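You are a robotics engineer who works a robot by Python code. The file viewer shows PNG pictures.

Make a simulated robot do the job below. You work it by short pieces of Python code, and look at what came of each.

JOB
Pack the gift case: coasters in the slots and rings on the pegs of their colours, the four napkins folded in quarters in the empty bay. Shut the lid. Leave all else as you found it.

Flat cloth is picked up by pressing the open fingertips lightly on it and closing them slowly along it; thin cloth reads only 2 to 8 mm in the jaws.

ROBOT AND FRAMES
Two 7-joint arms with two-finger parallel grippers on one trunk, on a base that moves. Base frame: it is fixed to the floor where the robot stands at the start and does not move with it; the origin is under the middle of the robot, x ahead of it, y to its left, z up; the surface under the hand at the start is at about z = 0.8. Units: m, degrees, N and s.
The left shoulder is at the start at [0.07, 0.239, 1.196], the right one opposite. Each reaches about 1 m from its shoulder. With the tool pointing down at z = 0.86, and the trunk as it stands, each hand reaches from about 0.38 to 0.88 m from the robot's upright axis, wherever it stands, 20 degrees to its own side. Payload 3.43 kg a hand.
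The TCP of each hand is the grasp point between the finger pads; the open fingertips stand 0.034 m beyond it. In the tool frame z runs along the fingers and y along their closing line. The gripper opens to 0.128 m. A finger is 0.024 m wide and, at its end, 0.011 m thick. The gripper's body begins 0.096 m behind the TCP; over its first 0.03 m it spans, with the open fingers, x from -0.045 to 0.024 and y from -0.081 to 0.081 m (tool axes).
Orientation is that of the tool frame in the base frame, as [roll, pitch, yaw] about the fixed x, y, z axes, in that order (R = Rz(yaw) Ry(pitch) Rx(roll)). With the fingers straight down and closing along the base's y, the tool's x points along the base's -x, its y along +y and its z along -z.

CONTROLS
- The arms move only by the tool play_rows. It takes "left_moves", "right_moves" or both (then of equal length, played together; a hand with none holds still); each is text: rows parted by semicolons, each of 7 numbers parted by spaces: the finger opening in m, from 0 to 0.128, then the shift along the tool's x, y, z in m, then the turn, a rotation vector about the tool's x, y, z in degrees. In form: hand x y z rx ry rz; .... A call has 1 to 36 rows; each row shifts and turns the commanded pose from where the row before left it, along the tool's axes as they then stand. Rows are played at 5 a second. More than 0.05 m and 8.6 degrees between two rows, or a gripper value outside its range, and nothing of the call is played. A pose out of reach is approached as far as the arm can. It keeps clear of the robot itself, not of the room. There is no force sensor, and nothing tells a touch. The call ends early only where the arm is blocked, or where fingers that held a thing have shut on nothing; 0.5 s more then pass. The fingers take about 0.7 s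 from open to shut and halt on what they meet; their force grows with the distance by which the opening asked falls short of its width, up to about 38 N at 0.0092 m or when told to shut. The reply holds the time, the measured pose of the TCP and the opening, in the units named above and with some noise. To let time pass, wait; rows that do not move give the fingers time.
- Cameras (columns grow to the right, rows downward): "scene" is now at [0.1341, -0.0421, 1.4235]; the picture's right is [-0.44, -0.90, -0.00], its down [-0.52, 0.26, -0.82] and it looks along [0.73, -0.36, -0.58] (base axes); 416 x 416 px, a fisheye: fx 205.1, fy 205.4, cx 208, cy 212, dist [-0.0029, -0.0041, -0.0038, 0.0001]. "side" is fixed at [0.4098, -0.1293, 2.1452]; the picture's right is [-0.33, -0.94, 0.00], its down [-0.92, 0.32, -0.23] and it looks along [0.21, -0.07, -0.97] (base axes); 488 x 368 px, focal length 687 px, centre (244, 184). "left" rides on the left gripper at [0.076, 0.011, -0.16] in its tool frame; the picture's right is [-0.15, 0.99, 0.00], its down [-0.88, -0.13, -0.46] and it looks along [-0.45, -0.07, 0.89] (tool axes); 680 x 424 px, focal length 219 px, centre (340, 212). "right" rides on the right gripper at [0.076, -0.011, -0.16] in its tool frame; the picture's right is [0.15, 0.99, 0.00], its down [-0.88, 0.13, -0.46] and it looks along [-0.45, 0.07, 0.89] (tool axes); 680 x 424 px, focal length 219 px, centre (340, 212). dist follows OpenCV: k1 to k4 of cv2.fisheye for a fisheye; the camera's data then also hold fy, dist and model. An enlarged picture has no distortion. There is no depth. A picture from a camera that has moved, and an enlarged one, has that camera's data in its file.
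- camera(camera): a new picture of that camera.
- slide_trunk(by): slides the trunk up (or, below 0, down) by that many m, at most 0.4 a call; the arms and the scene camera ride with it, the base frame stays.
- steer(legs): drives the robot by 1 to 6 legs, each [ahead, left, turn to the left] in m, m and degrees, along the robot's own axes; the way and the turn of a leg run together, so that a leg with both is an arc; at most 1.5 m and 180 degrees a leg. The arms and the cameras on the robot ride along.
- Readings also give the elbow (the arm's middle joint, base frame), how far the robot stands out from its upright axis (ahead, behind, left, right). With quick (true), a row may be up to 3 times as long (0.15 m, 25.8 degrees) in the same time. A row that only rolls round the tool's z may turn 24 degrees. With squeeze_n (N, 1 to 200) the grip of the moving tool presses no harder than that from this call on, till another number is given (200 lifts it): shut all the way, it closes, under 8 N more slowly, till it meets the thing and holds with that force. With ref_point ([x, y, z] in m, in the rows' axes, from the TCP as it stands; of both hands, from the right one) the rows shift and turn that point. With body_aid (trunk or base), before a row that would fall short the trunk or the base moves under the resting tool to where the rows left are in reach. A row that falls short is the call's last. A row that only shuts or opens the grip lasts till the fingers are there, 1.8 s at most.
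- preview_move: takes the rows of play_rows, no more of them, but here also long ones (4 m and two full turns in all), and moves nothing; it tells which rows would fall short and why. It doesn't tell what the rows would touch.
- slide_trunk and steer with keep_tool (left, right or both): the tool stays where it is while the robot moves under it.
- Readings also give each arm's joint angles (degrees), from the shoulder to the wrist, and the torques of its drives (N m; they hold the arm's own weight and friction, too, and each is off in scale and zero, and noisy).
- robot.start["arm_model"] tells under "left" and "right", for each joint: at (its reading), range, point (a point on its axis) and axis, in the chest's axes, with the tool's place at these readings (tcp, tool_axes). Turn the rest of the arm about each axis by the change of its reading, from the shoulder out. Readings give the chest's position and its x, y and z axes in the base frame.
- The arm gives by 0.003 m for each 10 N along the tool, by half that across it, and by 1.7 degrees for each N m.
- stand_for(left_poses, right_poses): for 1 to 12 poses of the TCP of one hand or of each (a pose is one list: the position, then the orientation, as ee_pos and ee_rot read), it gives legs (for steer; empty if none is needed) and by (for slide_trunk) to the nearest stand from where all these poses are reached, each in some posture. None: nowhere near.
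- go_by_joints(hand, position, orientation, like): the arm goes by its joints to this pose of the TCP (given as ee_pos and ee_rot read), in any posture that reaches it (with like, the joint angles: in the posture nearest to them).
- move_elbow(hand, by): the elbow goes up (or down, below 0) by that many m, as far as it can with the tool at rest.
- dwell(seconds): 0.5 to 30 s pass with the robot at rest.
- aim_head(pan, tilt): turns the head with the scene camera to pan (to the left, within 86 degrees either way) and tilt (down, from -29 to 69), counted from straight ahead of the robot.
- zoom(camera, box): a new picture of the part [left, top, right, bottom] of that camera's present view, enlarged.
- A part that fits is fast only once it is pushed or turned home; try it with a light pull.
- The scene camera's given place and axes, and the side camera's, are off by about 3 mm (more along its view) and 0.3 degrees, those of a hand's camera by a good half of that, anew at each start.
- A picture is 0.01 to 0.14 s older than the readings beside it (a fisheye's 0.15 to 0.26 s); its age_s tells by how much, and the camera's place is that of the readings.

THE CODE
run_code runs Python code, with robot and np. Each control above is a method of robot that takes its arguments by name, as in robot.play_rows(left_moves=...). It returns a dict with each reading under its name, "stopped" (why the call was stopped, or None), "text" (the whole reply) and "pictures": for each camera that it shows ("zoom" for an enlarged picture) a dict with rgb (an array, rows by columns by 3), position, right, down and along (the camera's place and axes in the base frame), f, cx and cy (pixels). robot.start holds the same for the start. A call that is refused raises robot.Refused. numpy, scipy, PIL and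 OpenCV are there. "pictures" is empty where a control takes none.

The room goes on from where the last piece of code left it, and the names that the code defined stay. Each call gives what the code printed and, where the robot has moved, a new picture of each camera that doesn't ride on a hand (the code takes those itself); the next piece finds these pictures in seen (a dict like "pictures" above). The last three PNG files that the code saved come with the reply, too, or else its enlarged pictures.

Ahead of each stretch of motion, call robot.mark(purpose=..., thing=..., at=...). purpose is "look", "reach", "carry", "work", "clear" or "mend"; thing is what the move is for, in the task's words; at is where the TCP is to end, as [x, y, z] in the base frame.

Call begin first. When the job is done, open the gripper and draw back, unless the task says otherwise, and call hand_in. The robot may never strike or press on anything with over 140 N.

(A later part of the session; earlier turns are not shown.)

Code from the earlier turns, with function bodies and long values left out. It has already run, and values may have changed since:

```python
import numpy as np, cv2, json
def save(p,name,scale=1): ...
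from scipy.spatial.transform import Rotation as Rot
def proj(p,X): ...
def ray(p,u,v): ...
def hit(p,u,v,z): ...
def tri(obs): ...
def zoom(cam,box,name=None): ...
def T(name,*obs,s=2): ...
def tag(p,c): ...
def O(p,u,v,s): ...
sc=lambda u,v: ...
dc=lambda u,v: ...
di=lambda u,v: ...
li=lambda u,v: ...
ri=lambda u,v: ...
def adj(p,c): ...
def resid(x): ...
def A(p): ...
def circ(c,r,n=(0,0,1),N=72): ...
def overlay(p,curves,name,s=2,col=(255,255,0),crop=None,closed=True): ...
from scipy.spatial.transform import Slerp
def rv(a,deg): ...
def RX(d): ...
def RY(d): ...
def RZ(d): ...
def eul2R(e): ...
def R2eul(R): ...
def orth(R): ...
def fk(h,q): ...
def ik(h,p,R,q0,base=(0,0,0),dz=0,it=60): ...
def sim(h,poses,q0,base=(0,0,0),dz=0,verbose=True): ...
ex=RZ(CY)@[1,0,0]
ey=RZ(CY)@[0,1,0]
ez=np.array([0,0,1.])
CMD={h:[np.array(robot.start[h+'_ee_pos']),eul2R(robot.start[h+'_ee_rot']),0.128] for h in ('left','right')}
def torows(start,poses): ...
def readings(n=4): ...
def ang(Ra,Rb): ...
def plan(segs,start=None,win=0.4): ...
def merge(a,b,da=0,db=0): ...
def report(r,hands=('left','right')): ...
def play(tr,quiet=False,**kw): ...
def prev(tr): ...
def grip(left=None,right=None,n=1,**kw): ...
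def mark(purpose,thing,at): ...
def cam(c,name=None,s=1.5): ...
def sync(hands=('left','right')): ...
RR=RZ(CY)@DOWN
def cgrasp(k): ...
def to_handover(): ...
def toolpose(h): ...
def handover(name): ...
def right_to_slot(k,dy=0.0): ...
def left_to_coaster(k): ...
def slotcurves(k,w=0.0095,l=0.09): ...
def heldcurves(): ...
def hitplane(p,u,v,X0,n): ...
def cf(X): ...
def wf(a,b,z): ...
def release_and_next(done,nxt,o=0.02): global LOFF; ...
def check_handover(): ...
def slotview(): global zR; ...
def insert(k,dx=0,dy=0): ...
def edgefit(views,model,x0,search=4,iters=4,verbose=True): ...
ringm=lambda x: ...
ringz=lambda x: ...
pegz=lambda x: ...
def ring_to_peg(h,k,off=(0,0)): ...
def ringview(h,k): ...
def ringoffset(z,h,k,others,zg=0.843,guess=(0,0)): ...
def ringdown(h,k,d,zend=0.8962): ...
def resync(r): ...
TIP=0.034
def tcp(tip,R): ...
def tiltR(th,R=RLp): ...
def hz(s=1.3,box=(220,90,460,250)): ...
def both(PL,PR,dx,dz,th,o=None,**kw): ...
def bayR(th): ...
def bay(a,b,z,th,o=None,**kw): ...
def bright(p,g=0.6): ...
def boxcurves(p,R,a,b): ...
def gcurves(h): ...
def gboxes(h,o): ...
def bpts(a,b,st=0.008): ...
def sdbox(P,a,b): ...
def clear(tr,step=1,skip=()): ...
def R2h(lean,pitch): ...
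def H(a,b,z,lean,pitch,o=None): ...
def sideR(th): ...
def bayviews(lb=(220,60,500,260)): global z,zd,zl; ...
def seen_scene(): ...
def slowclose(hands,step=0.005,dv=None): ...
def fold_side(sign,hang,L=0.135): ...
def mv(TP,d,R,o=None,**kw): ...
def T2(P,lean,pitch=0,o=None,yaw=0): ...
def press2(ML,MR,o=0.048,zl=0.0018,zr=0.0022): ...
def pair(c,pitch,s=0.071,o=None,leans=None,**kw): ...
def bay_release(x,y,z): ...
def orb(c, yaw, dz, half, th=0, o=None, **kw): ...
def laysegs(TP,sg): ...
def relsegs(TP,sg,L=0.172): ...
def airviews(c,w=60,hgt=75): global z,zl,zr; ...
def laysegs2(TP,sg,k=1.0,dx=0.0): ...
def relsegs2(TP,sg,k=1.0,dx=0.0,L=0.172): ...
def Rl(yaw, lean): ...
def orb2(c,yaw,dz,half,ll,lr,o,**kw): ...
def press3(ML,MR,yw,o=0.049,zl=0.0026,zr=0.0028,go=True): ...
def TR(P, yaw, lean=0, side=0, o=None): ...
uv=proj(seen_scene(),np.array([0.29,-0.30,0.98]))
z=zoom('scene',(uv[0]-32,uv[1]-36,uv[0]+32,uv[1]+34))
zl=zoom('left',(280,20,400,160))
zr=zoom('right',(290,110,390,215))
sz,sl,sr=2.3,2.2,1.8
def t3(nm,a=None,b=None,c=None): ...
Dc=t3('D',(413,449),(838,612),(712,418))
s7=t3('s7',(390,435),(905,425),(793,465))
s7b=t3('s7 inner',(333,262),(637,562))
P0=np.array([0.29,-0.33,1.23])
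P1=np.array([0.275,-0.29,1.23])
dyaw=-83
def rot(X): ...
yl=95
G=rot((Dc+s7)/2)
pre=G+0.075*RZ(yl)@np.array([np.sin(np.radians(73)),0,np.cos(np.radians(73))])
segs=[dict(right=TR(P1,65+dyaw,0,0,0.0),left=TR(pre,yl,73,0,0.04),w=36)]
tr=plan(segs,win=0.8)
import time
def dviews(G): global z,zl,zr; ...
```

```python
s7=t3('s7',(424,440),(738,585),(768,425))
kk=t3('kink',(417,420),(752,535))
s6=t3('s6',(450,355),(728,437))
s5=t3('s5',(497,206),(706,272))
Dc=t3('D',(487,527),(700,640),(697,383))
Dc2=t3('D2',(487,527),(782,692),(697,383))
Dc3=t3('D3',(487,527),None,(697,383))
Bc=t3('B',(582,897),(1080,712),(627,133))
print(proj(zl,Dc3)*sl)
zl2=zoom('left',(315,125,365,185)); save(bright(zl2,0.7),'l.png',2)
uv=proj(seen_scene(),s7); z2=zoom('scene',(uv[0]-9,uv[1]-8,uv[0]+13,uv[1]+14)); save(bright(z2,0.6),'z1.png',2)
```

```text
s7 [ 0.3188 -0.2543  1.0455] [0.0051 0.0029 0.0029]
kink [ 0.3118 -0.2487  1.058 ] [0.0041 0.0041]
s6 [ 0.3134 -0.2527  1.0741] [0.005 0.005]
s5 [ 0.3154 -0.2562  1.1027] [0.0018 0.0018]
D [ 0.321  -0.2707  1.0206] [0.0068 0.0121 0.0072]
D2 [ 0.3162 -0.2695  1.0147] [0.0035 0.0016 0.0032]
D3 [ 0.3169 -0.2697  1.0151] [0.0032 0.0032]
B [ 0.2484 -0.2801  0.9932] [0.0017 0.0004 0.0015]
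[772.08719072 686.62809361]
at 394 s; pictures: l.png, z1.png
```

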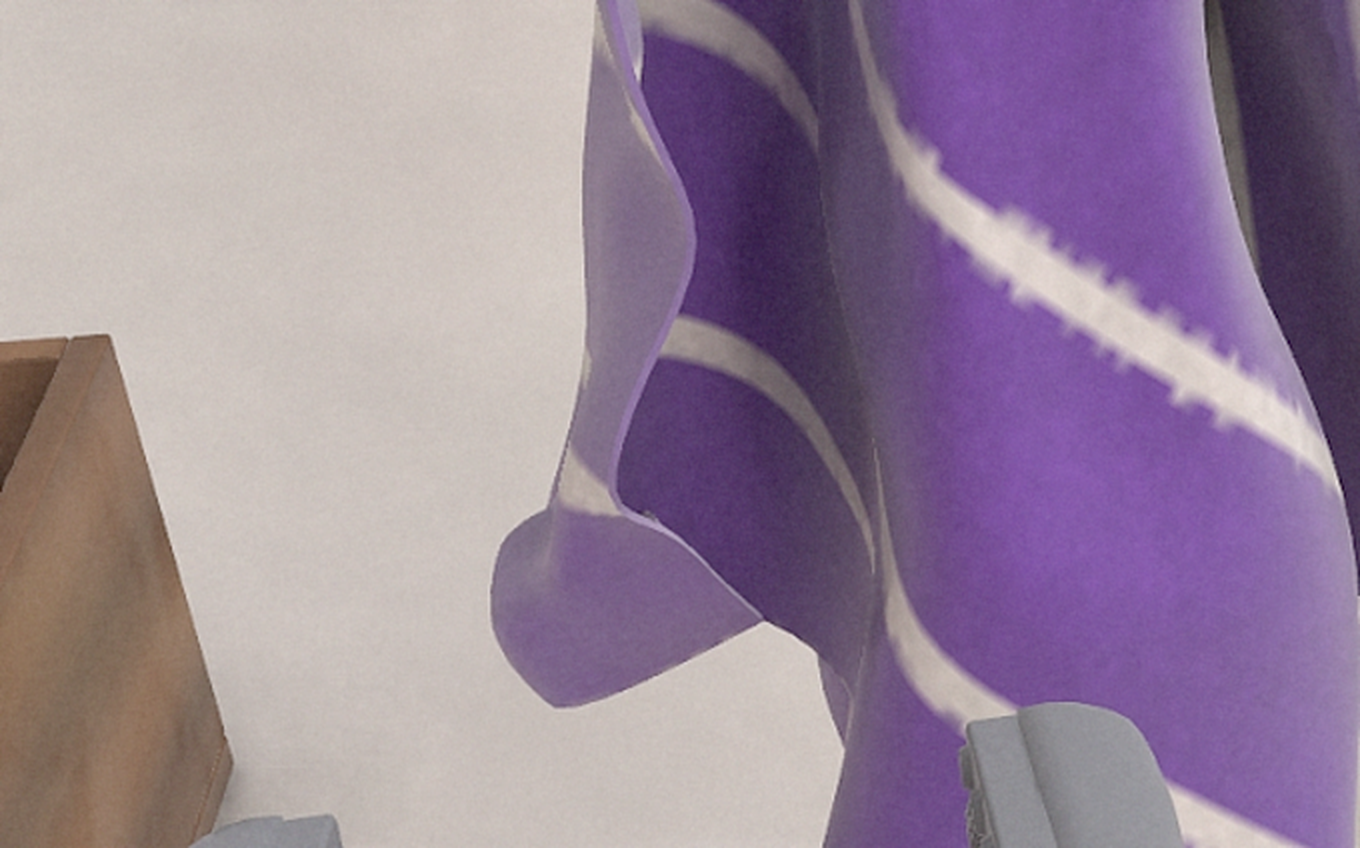

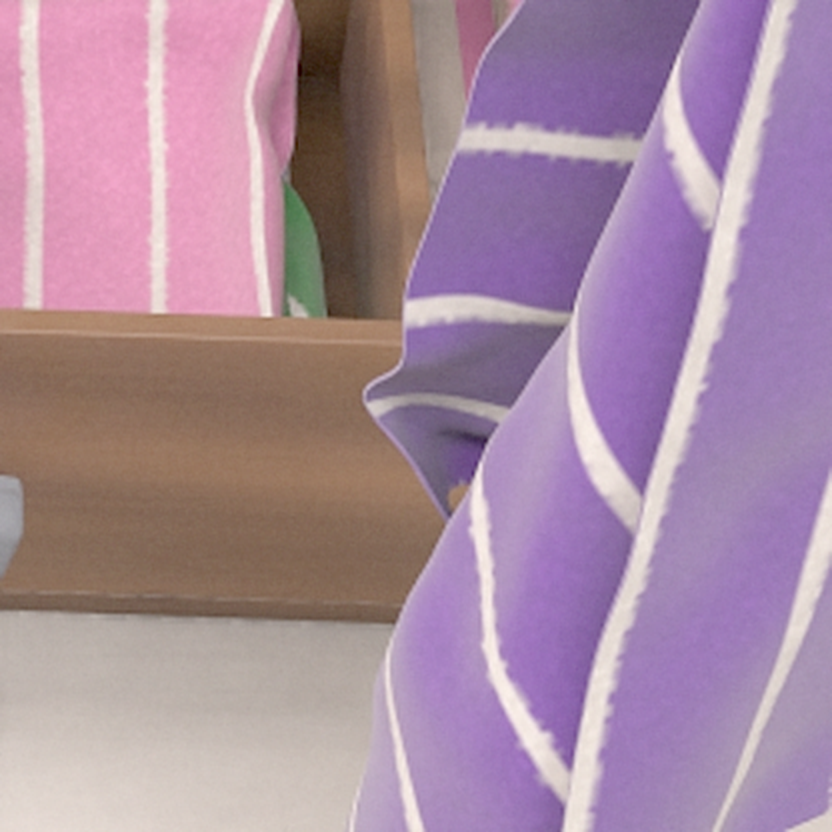

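```python
s7,r1=tri([(z2,372/2,410/2),(zl2,625/2,512/2),(zr,768/sr,425/sr)]); print(s7,r1)
Dc,r1=tri([(z2,448/2,518/2),(zl2,764/2,621/2),(zr,697/sr,383/sr)]); print(Dc,r1)
s6,r1=tri([(z2,406/2,316/2),(zl2,640/2,115/2)]); print(s6,r1)
k6,r1=tri([(z2,402/2,365/2),(zl2,695/2,235/2)]); print(k6,r1)
Dl,r1=tri([(zl2,764/2,621/2),(zr,697/sr,383/sr)]); print(Dl,r1)
s7l,r1=tri([(zl2,625/2,512/2),(zr,768/sr,425/sr)]); print(s7l,r1)
for nm,a in [('bulge',(492,600)),('hemlow',(560,707)),('s7in',(563,480))]:
    d=ray(zl2,a[0]/2,a[1]/2); o=np.array(zl2['position']); print(nm,[np.round(o+d*(yy-o[1])/d[1],3) for yy in (-0.27,-0.29)])
```

```text
[ 0.32408448 -0.25427527  1.03469518] [0.0014 0.0006 0.0013]
[ 0.31611764 -0.26979775  1.01390136] [0.0031 0.0015 0.0029]
[ 0.31587241 -0.25382226  1.06704789] [0.0023 0.0023]
[ 0.31356893 -0.25400974  1.05758997] [0.0015 0.0015]
[ 0.31574914 -0.272538    1.01151754] [0.0007 0.0007]
[ 0.32421002 -0.25531548  1.03469208] [0.0005 0.0005]
bulge [array([ 0.339, -0.27 ,  1.018]), array([ 0.343, -0.29 ,  1.005])]
hemlow [array([ 0.335, -0.27 ,  1.006]), array([ 0.338, -0.29 ,  0.992])]
s7in [array([ 0.331, -0.27 ,  1.029]), array([ 0.334, -0.29 ,  1.018])]
at 394 s; pictures: none, as the robot has not moved
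```

```python
yl=95; ln=80
ax=RZ(yl)@np.array([np.sin(np.radians(ln)),0,np.cos(np.radians(ln))])
G1=np.array([0.3205,-0.284,1.049])
segs=[dict(left=TR(G1+0.045*ax,yl,ln,0,0.028),v=0.09),dict(left=TR(G1,yl,ln,0,0.028),v=0.05)]
tr=plan(segs); prev(tr); clear(tr)
mark('reach','purple napkin',tr['left'][-1][0]); play(tr)
def dviews2(G):
    global z,zl,zr
    uv=proj(seen_scene(),G); z=zoom('scene',(uv[0]-20,uv[1]-20,uv[0]+20,uv[1]+20)); save(bright(z,0.7),'z1.png',2.0)
    zl=zoom('left',(290,130,390,230)); save(bright(zl,0.7),'l.png',1.8)
    zr=zoom('right',(320,140,400,215)); save(bright(zr,0.7),'r.png',1.6)
dviews2(G1)
```

```text
10 rows; every row is in reach
clearance mm: []
left pos [ 0.3167 -0.2519  1.055 ] err mm [-0.9 -1.3  0.1] rot err 0.3 open 0.0278 q [  58   37  -69  130 -109   26    0] elb [0.236, 0.303, 1.018]
t 396.1 stopped None
at 398 s; pictures: scene, side, z1.png, l.png, r.png
```

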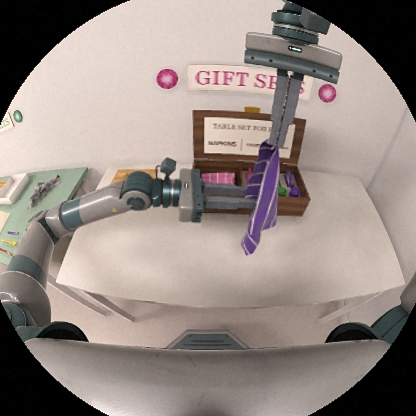

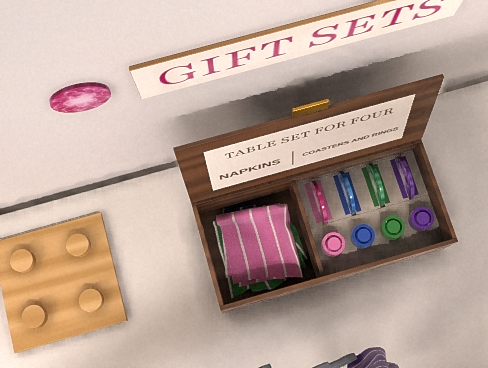

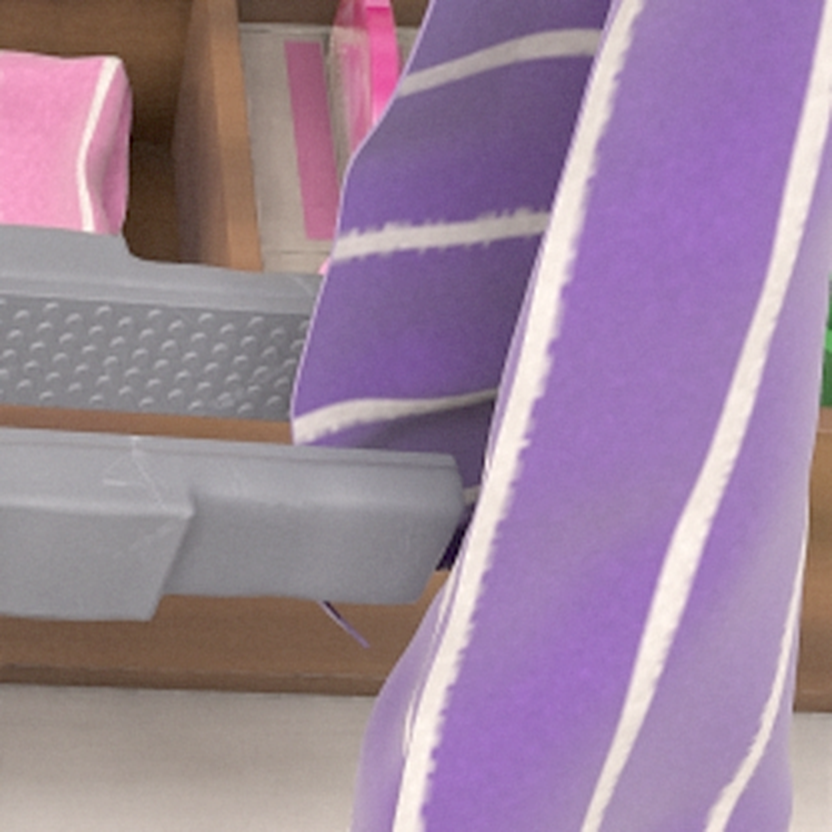

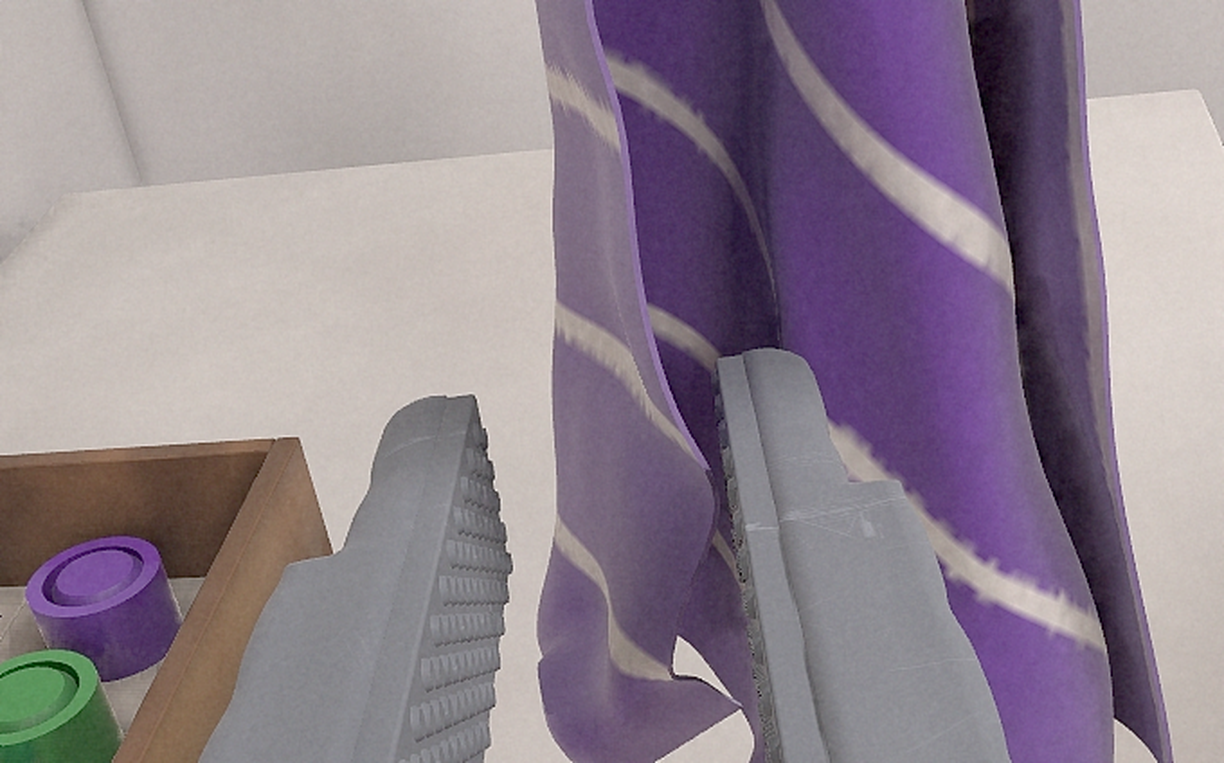

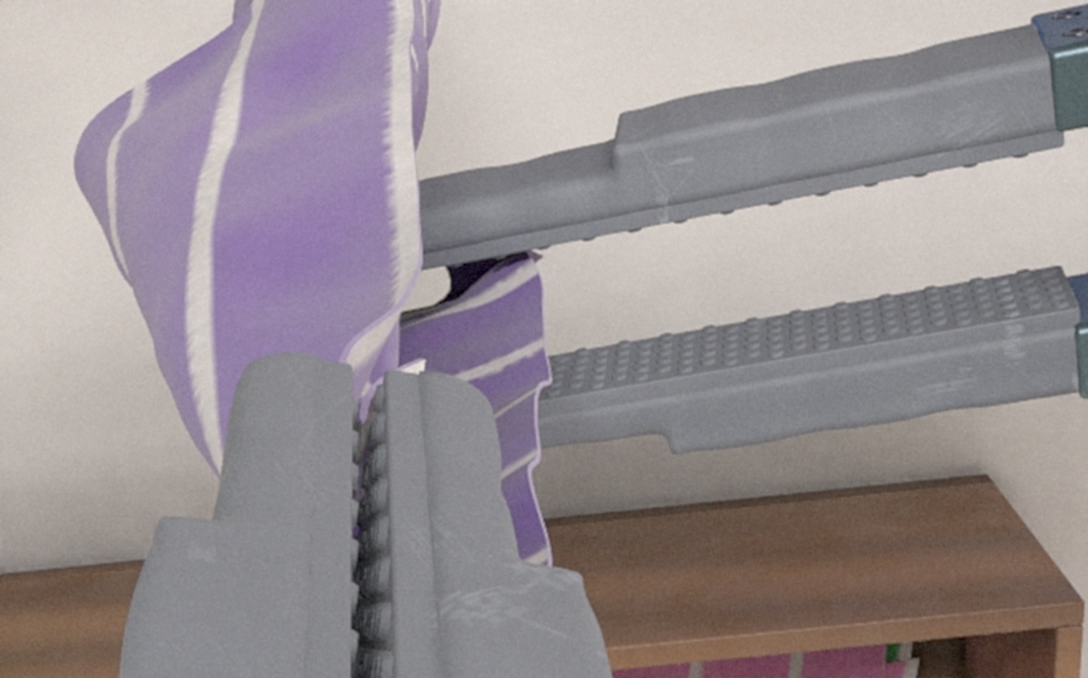

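```python
G2=G1+np.array([-0.003,-0.004,0]); G3=G2+np.array([0.001,-0.001,-0.033])
segs=[dict(left=TR(G2,yl,ln,0,0.007),T=0.8),dict(left=TR(G2,yl,ln,0,0.007),T=0.2),dict(left=TR(G3,yl,ln,0,0.007),v=0.035)]
tr=plan(segs); prev(tr); play(tr)
dviews2(G3)
```

```text
12 rows; every row is in reach
left pos [ 0.315  -0.2572  1.0216] err mm [-0.6 -1.6 -0.3] rot err 0.2 open 0.0074 q [  55   37  -71  128 -111   24   -3] elb [0.227, 0.299, 0.9981]
t 401.1 stopped None
at 402 s; pictures: scene, side, z1.png, l.png, r.png
```

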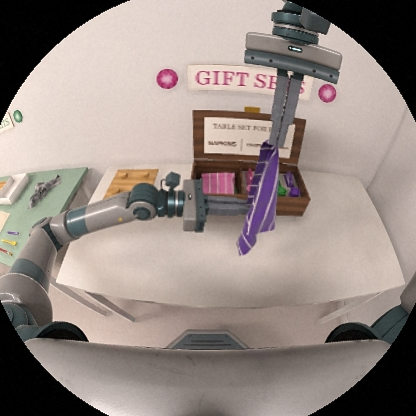

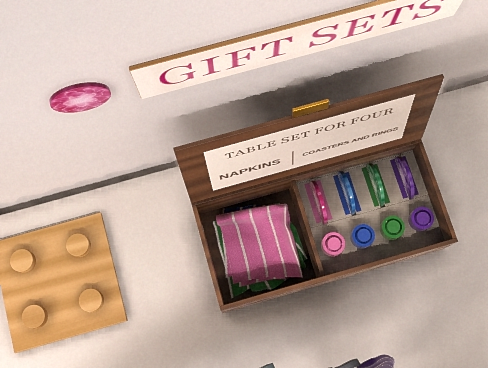

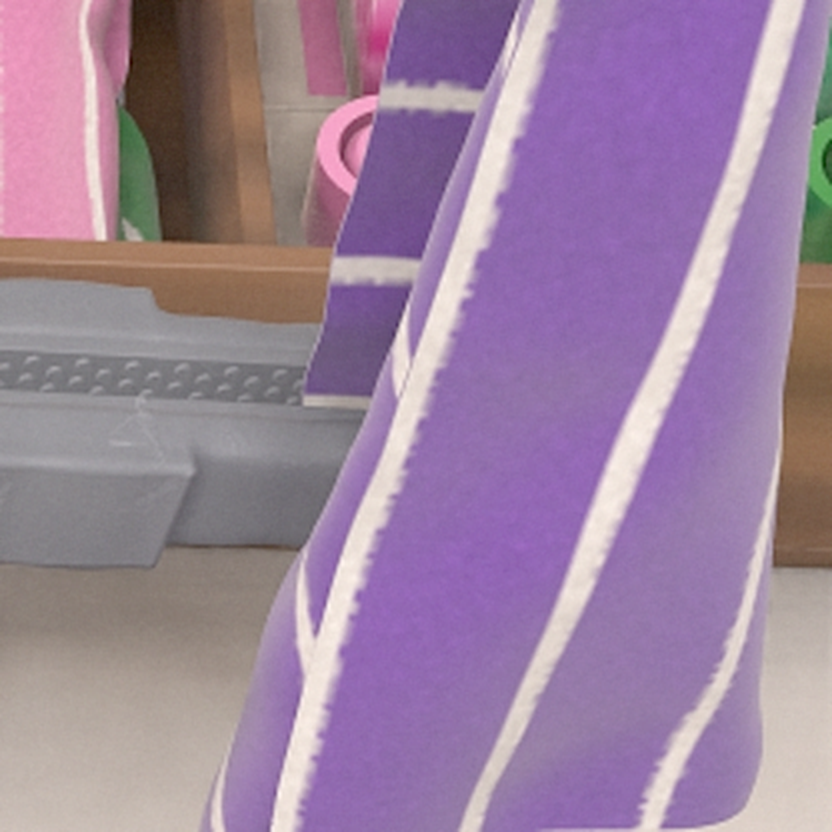

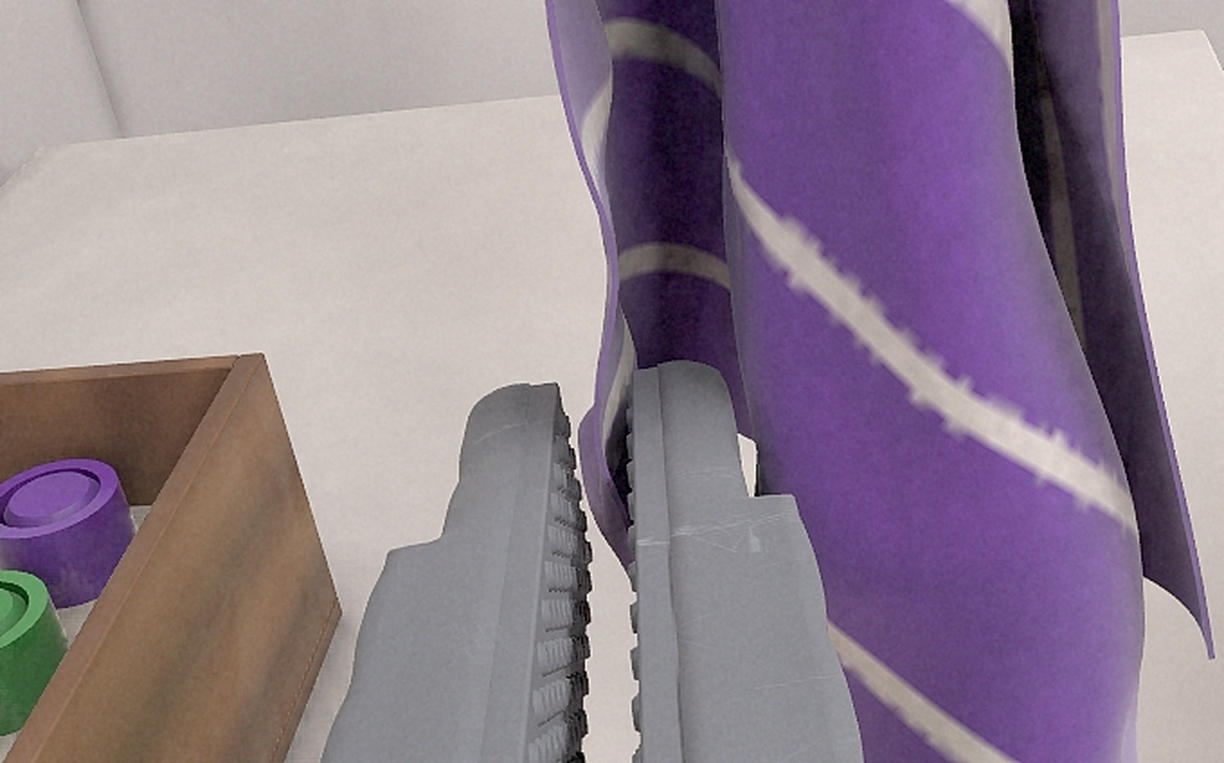

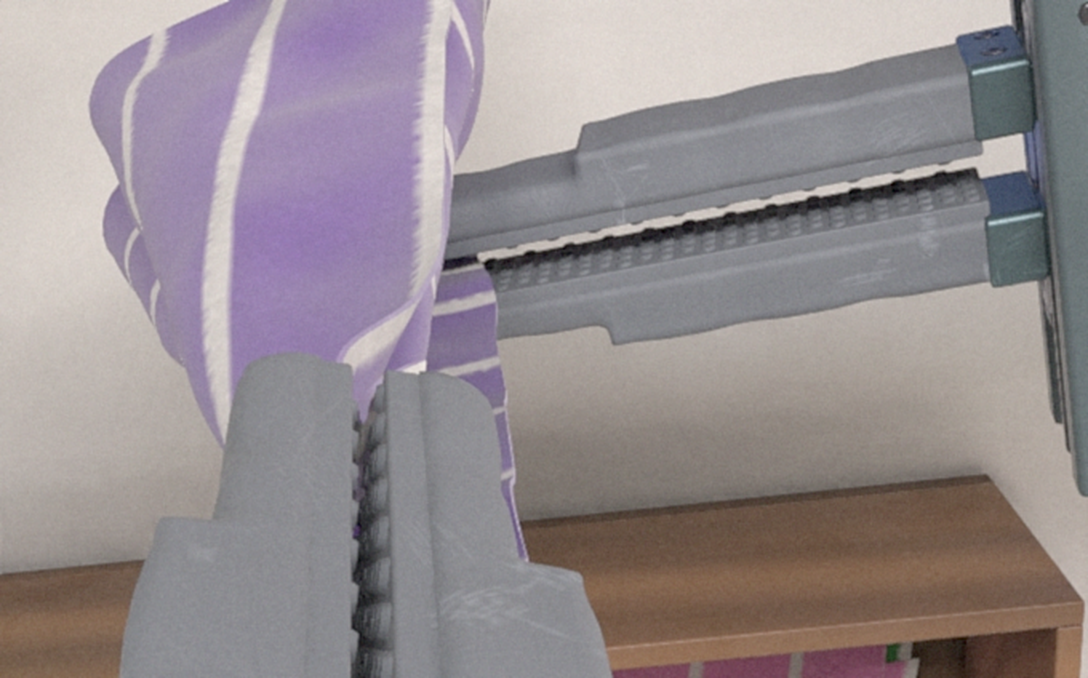

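```python
mark('work','purple napkin',CMD['left'][0]); grip(left=0.0,squeeze_n=200)
def tipof(h): return CMD[h][0]+CMD[h][1][:,2]*TIP
R0l=CMD['left'][1]; R0r=CMD['right'][1]; pr0=tipof('right'); d0=tipof('left')-pr0; print(d0)
pr1=np.array([0.192,0.015,1.10]); d1=0.249*ex+0.013*ez
sl_=Slerp([0,1],Rot.from_matrix([R0l,RR])); sr_=Slerp([0,1],Rot.from_matrix([R0r,RR]))
a0=np.arctan2(d0[2],d0[0]); a1=np.arctan2(d1[2],0.249)
segs=[]
for f in np.linspace(0,1,9)[1:]:
    g=min(1,f/0.85); a=a0+(a1-a0)*g; L_=np.linalg.norm(d0)+(np.linalg.norm(d1)-np.linalg.norm(d0))*g**2
    d=L_*(np.cos(a)*ex+np.sin(a)*ez)
    p=pr0+(pr1-pr0)*np.array([min(1,f*1.3),f,f**2]); Rl_=sl_(g).as_matrix(); Rr_=sr_(f).as_matrix()
    segs.append(dict(left=(tcp(p+d,Rl_),Rl_,0.0),right=(tcp(p,Rr_),Rr_,0.0),v=0.14,w=34))
tr=plan(segs,win=0.8); prev(tr); clear(tr,skip=('table',))
for a,b in list(zip(tr['left'],tr['right']))[::3]: print(np.round(a[0]+a[1][:,2]*TIP,3),np.round(b[0]+b[1][:,2]*TIP,3))
```

```text
left pos [ 0.3151 -0.2572  1.0217] err mm [-0.5 -1.6 -0.2] rot err 0.2 open 0.0019 q [  55   37  -71  128 -111   24   -3] elb [0.227, 0.299, 0.9981]
t 402.9 stopped None
[ 0.0435  0.001  -0.214 ]
24 rows; every row is in reach
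clearance mm: []
[ 0.32  -0.287  1.017] [ 0.274 -0.288  1.23 ]
[ 0.341 -0.265  1.025] [ 0.265 -0.262  1.228]
[ 0.372 -0.226  1.04 ] [ 0.25  -0.219  1.222]
[ 0.398 -0.186  1.06 ] [ 0.235 -0.176  1.211]
[ 0.418 -0.145  1.084] [ 0.22  -0.133  1.195]
[ 0.43  -0.104  1.11 ] [ 0.204 -0.091  1.174]
[ 0.437 -0.058  1.132] [ 0.194 -0.044  1.144]
[ 0.441 -0.011  1.122] [0.192 0.004 1.109]
at 403 s; pictures: scene, side
```

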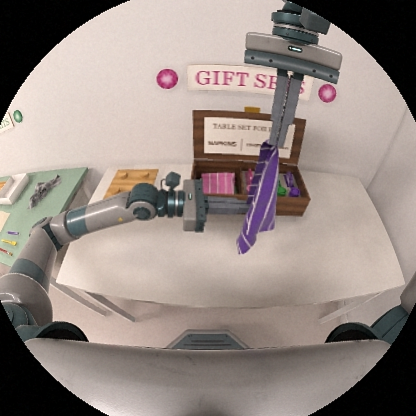

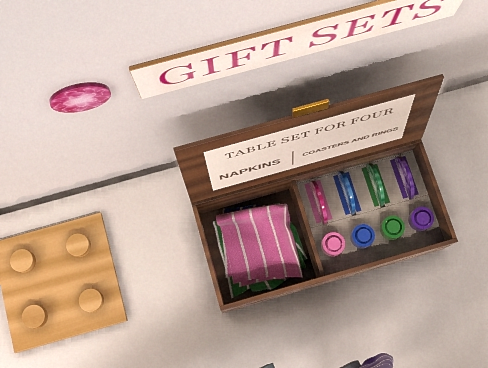

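```python
play(tr); time.sleep(1.0)
uv=proj(seen_scene(),np.array([0.31,0.01,0.97])); z=zoom('scene',(uv[0]-70,uv[1]-75,uv[0]+70,uv[1]+65)); save(bright(z,0.7),'z1.png',2.3)
zl=cam('left'); save(bright(zl,0.7),'l.png',1.6); zr=zoom('right',(270,100,410,220)); save(bright(zr,0.7),'r.png',1.6)
```

```text
left pos [ 4.3990e-01 -9.0000e-04  1.1465e+00] err mm [-0.7 -1.4 -0.5] rot err 0.3 open 0.0019 q [ 109   35  -88   99  -72  100 -118] elb [0.273, 0.285, 1.318]
right pos [0.1924 0.0141 1.1345] err mm [ 0.4 -0.9  0.5] rot err 0.4 open 0.0019 q [ 138  -10 -102  104  135  -64  101] elb [0.202, -0.303, 1.499]
t 408.3 stopped None
at 409 s; pictures: scene, side, z1.png, l.png, r.png
```

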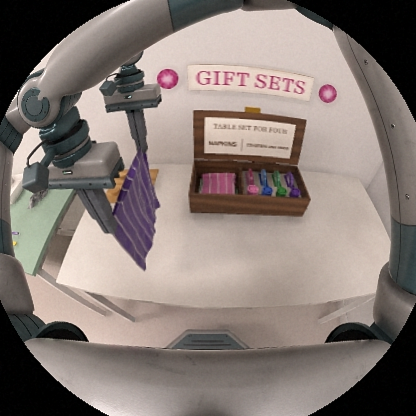

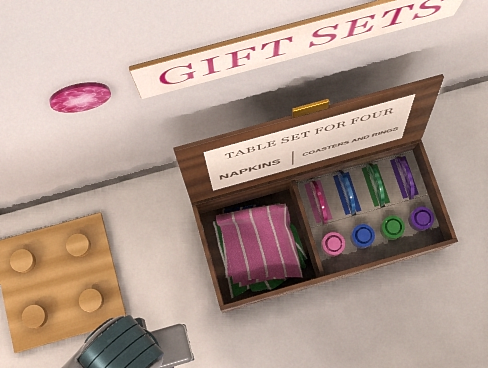

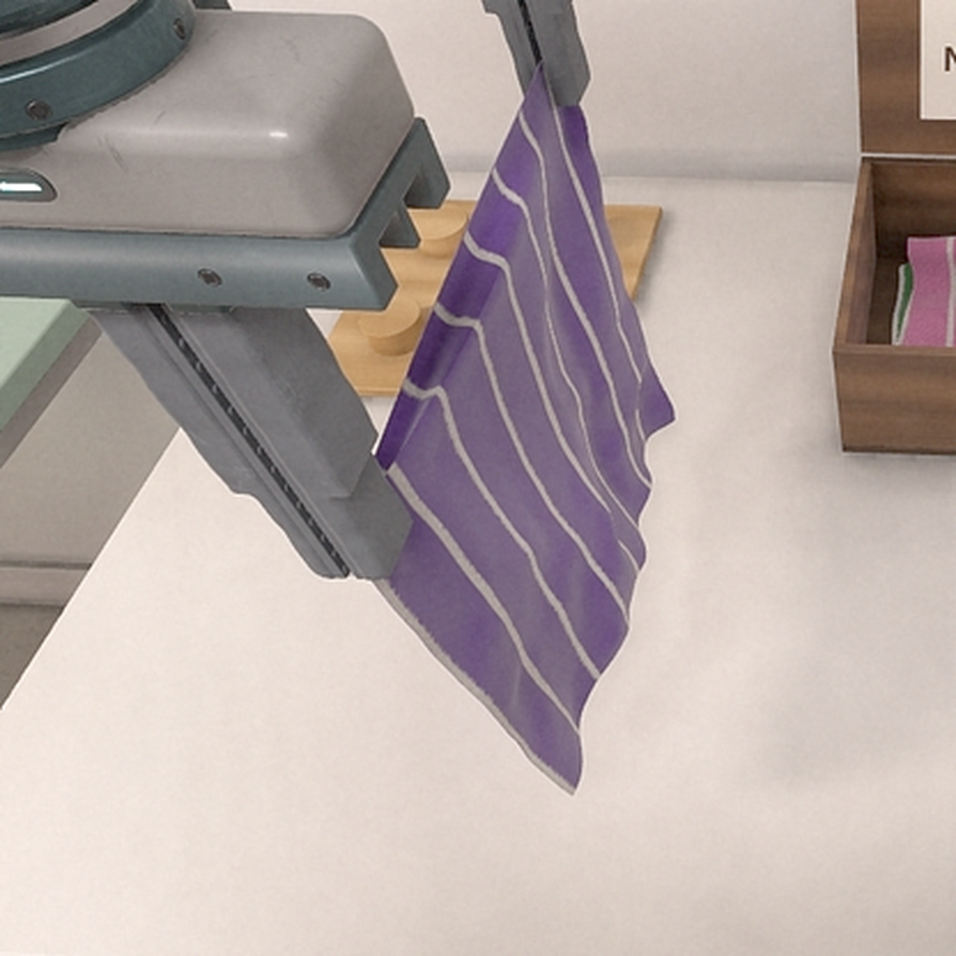

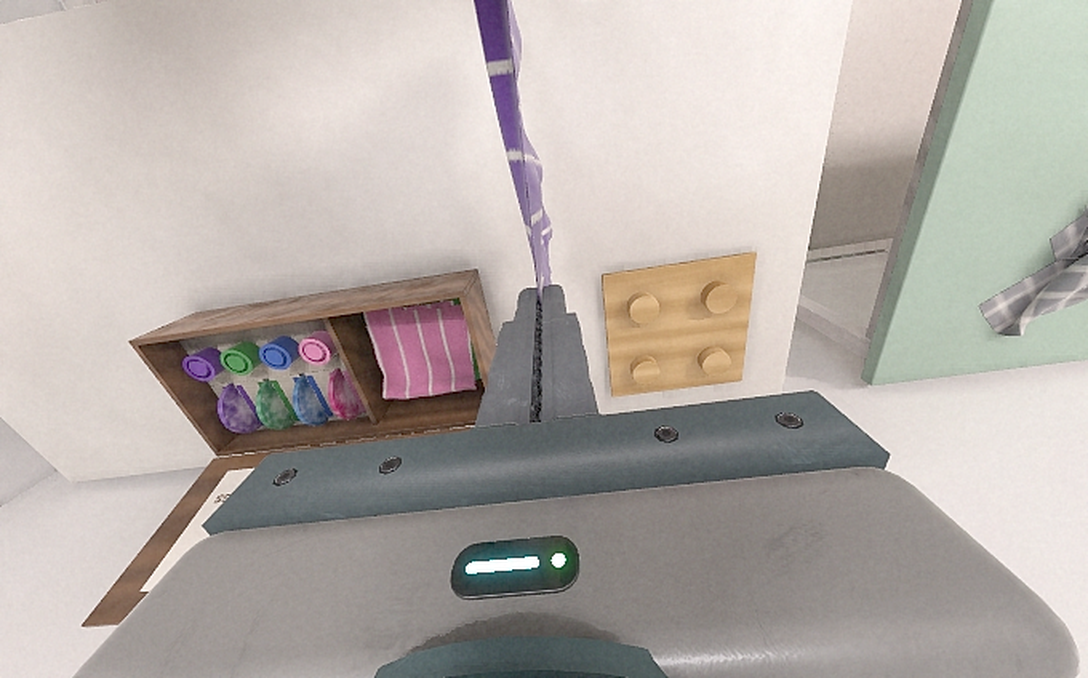

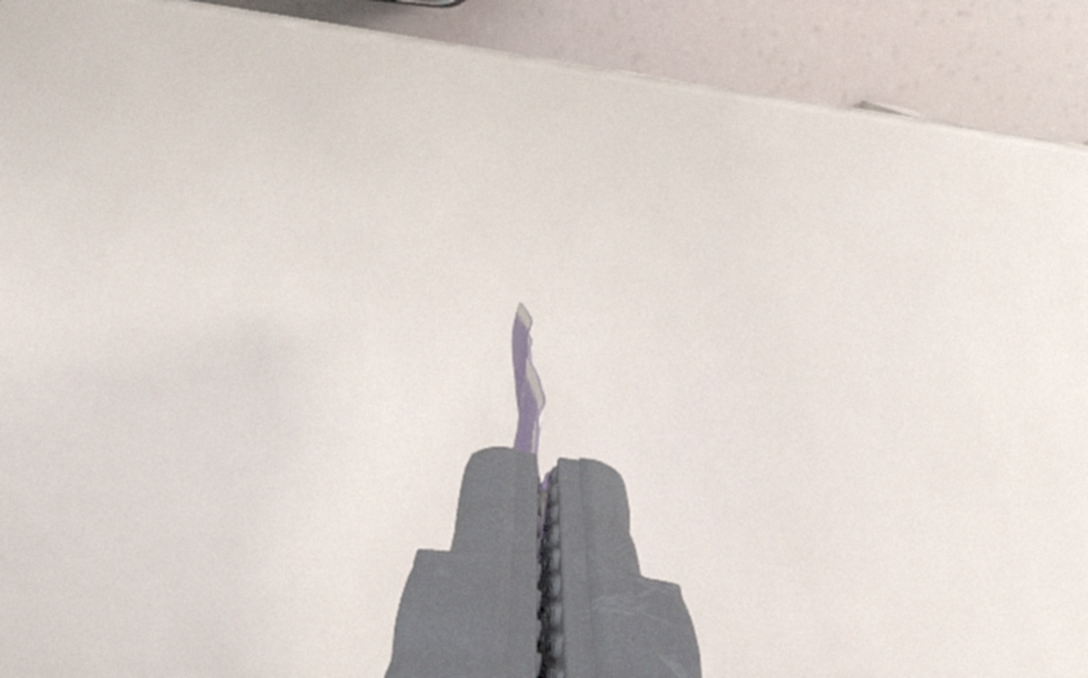

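```python
B0=np.array([pr1[0],pr1[1],0.80]); SEP=0.249
def sheet(y,h,th,phi,o=None,dx=0.0,**kw):
    # phi: direction of the cloth at the fingers, from the vertical toward +ey
    R=sideR(th); p=B0+y*ey+h*ez+dx*ex
    q=p+SEP*ex+0.013*(np.sin(np.radians(phi))*ey+np.cos(np.radians(phi))*ez)
    return dict(left=(tcp(q,R),R,o),right=(tcp(p,R),R,o),**kw)
ph1=[sheet(-0.008,0.262,-3,0,v=0.1),sheet(-0.06,0.235,-8,-8,v=0.1,dx=0.002),sheet(-0.125,0.18,-10,-12,v=0.1,dx=0.004),sheet(-0.175,0.125,-10,-15,v=0.1,dx=0.005),sheet(-0.20,0.088,-8,-15,v=0.08,dx=0.005)]
ph2=[sheet(-0.165,0.082,4,15,dx=0.005,v=0.08),sheet(-0.12,0.06,15,45,dx=0.005,v=0.08),sheet(-0.088,0.03,23,70,dx=0.005,v=0.07),sheet(-0.075,0.012,27,85,dx=0.005,v=0.05)]
tr=plan(ph1+ph2); prev(tr); clear(tr,skip=('table',))
tr=plan(ph1); mark('work','purple napkin',tr['right'][-1][0]); play(tr)
c=np.array([0.32,-0.10,0.81]); uv=proj(seen_scene(),c); z=zoom('scene',(uv[0]-55,uv[1]-55,uv[0]+55,uv[1]+55)); save(bright(z,0.7),'z1.png',2.2)
zl=cam('left'); save(bright(zl,0.7),'l.png',1.6); zr=cam('right'); save(bright(zr,0.7),'r.png',1.6)
```

```text
32 rows; every row is in reach
clearance mm: [(('left', 'front'), 31, 'finger', 24), (('left', 'leftwall'), 31, 'finger', 24)]
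left pos [ 0.4325 -0.2099  0.934 ] err mm [-1.  -2.4 -0.2] rot err 0.4 open 0.0019 q [  94    7  -99   89  -88   90 -101] elb [0.351, 0.083, 1.217]
right pos [ 0.1853 -0.1906  0.9222] err mm [ 0.2 -0.9  0.5] rot err 0.3 open 0.0019 q [ 122    5 -130  142   74  -37  138] elb [0.291, -0.423, 1.406]
t 413.2 stopped None
at 413 s; pictures: scene, side, z1.png, l.png, r.png
```

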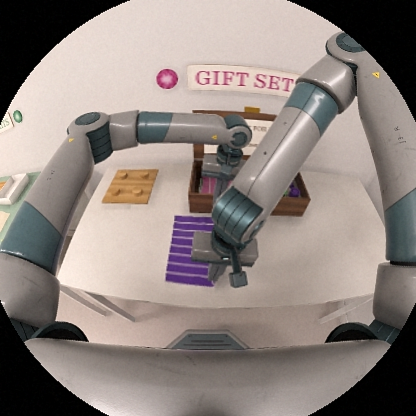

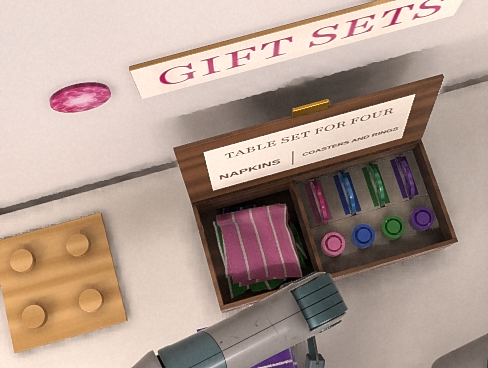

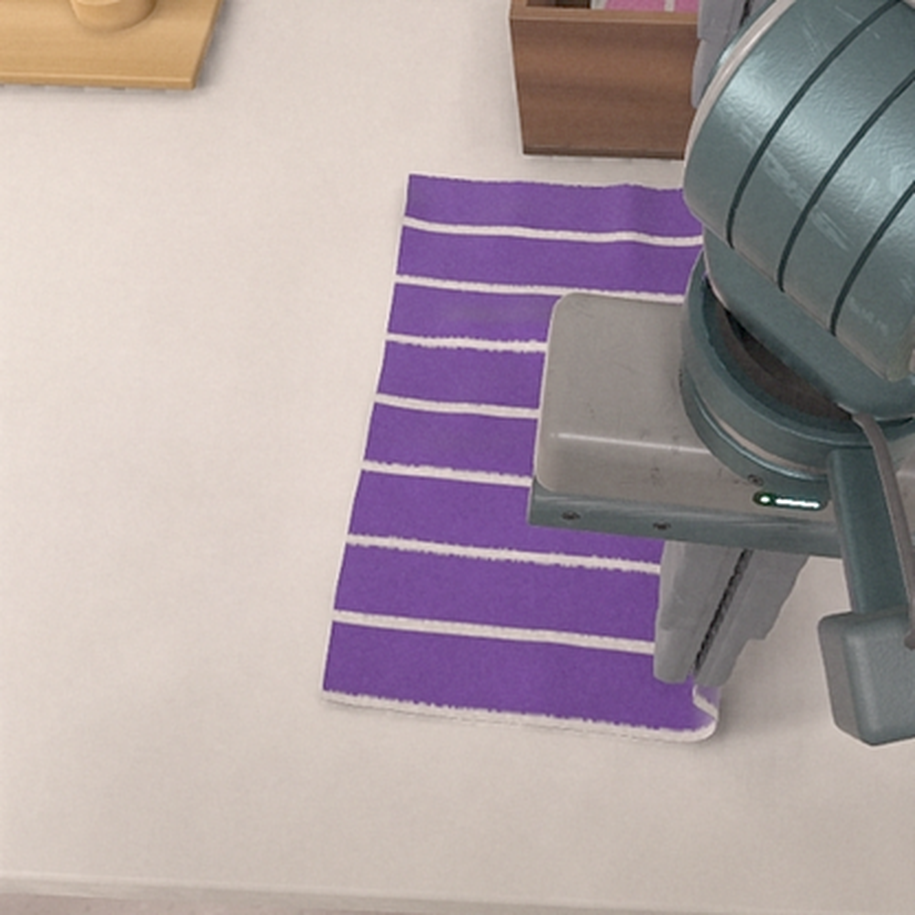

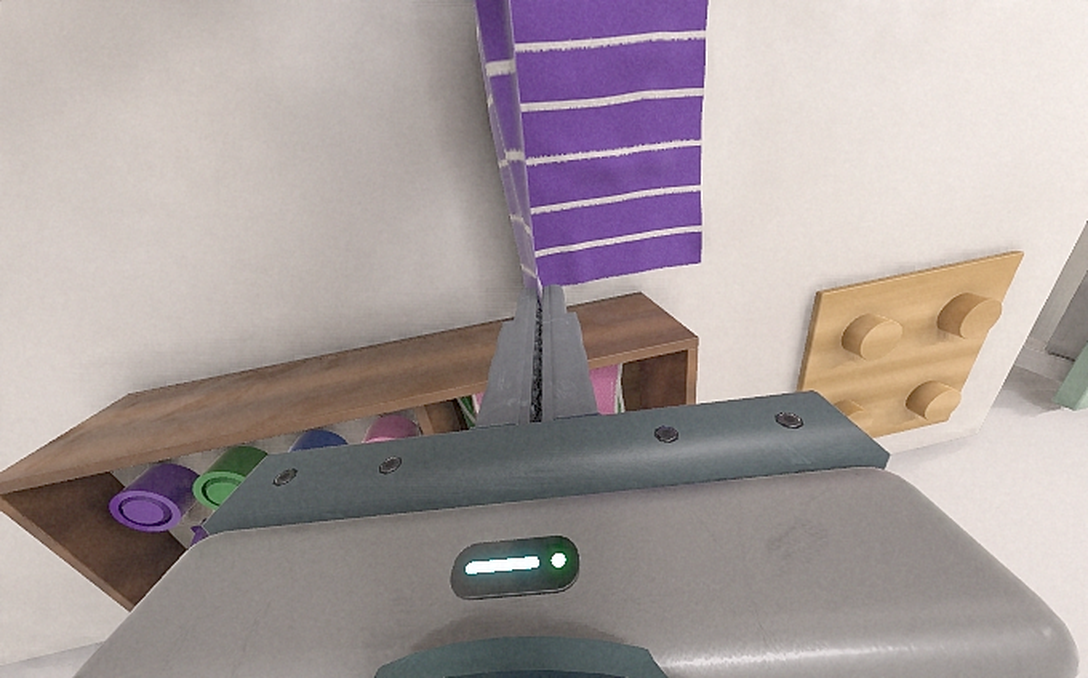

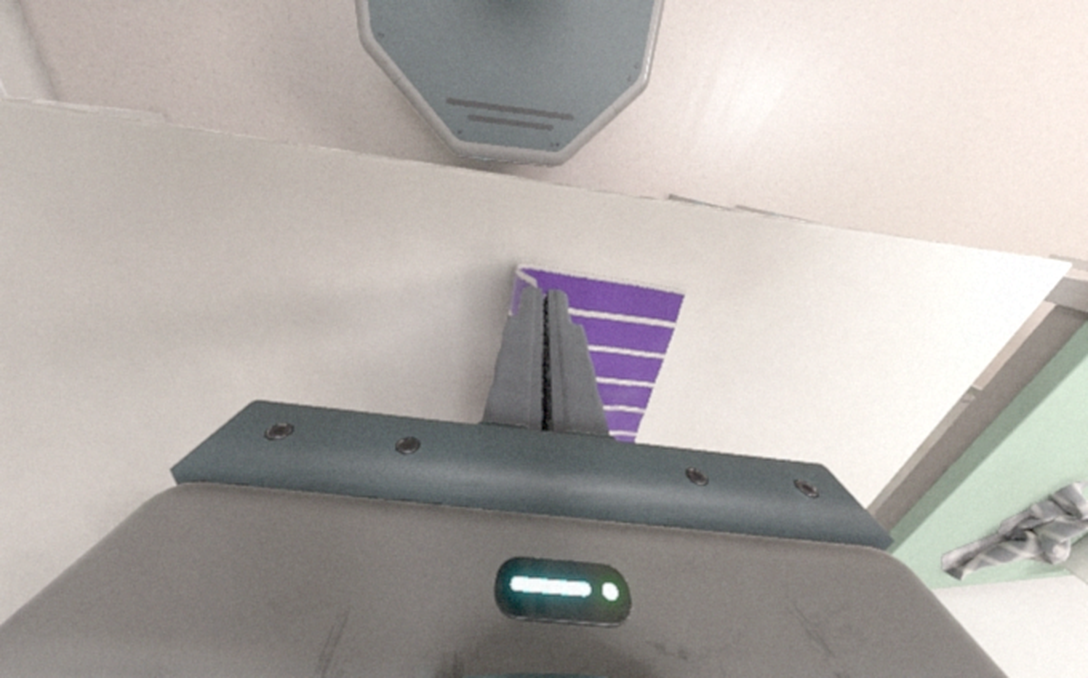

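```python
Bs=hit(z,322/2.2,699/2.2,0.802); Cs=hit(z,409/2.2,174/2.2,0.802); Br=hit(zr,685/1.6,292/1.6,0.802); Cl=hit(zl,701/1.6,263/1.6,0.802)
def loc(X): return np.round([(X-B0)@ex,(X-B0)@ey],4)
print(Bs,Br,Cs,Cl); print(loc(Bs),loc(Br),loc(Cs),loc(Cl))
print('band at crease',loc(hit(z,690/2.2,741/2.2,0.802)),loc(hit(zr,522/1.6,264/1.6,0.802)))
print(loc(tipof('right')),loc(tipof('left')))
```

```text
[ 0.20144212 -0.04040638  0.802     ] [ 0.20419398 -0.04350518  0.802     ] [ 0.4664645  -0.04948921  0.802     ] [ 0.46866601 -0.05182645  0.802     ]
[ 0.0126 -0.0548] [ 0.0156 -0.0577] [ 0.2777 -0.0484] [ 0.2801 -0.0506]
band at crease [ 0.0034 -0.1999] [ 0.0054 -0.2065]
[ 0.005 -0.2  ] [ 0.254  -0.2034]
at 413 s; pictures: none, as the robot has not moved
```

```python
def sheet(y,h,th,phi,o=None,dx=0.0,sk=0.0,**kw):
    R=sideR(th); p=B0+y*ey+h*ez+dx*ex
    q=p+SEP*ex+0.013*(np.sin(np.radians(phi))*ey+np.cos(np.radians(phi))*ez)+sk*ey
    return dict(left=(tcp(q,R),R,o),right=(tcp(p,R),R,o),**kw)
ph2=[sheet(-0.176,0.084,4,15,dx=0.008,sk=0.002,v=0.08),sheet(-0.135,0.063,15,45,dx=0.012,sk=0.004,v=0.08),sheet(-0.103,0.033,23,70,dx=0.015,sk=0.005,v=0.07),sheet(-0.091,0.014,27,88,dx=0.016,sk=0.006,v=0.05)]
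tr=plan(ph2); prev(tr); clear(tr,skip=('table',)); play(tr)
c=np.array([0.32,-0.10,0.81]); uv=proj(seen_scene(),c); z=zoom('scene',(uv[0]-55,uv[1]-55,uv[0]+55,uv[1]+55)); save(bright(z,0.7),'z1.png',2.2)
zl=zoom('left',(170,0,450,230)); save(bright(zl,0.7),'l.png',1.6); zr=zoom('right',(190,110,430,260)); save(bright(zr,0.7),'r.png',1.6)
```

```text
16 rows; every row is in reach
clearance mm: [(('left', 'front'), 22, 'finger', 9), (('left', 'leftwall'), 22, 'finger', 9), (('left', 'floor'), 34, 'tip', 14)]
left pos [ 0.4524 -0.0578  0.8442] err mm [-0.9 -0.9 -0.5] rot err 0.3 open 0.0019 q [  76   40  -90   99  -85   60 -129] elb [0.261, 0.319, 1.111]
right pos [ 0.2033 -0.0618  0.8443] err mm [-0.3 -0.4  0. ] rot err 0.2 open 0.0019 q [  95  -21 -116   98  104  -85  116] elb [0.309, -0.235, 1.218]
t 417.1 stopped None
at 417 s; pictures: scene, side, z1.png, l.png, r.png
```

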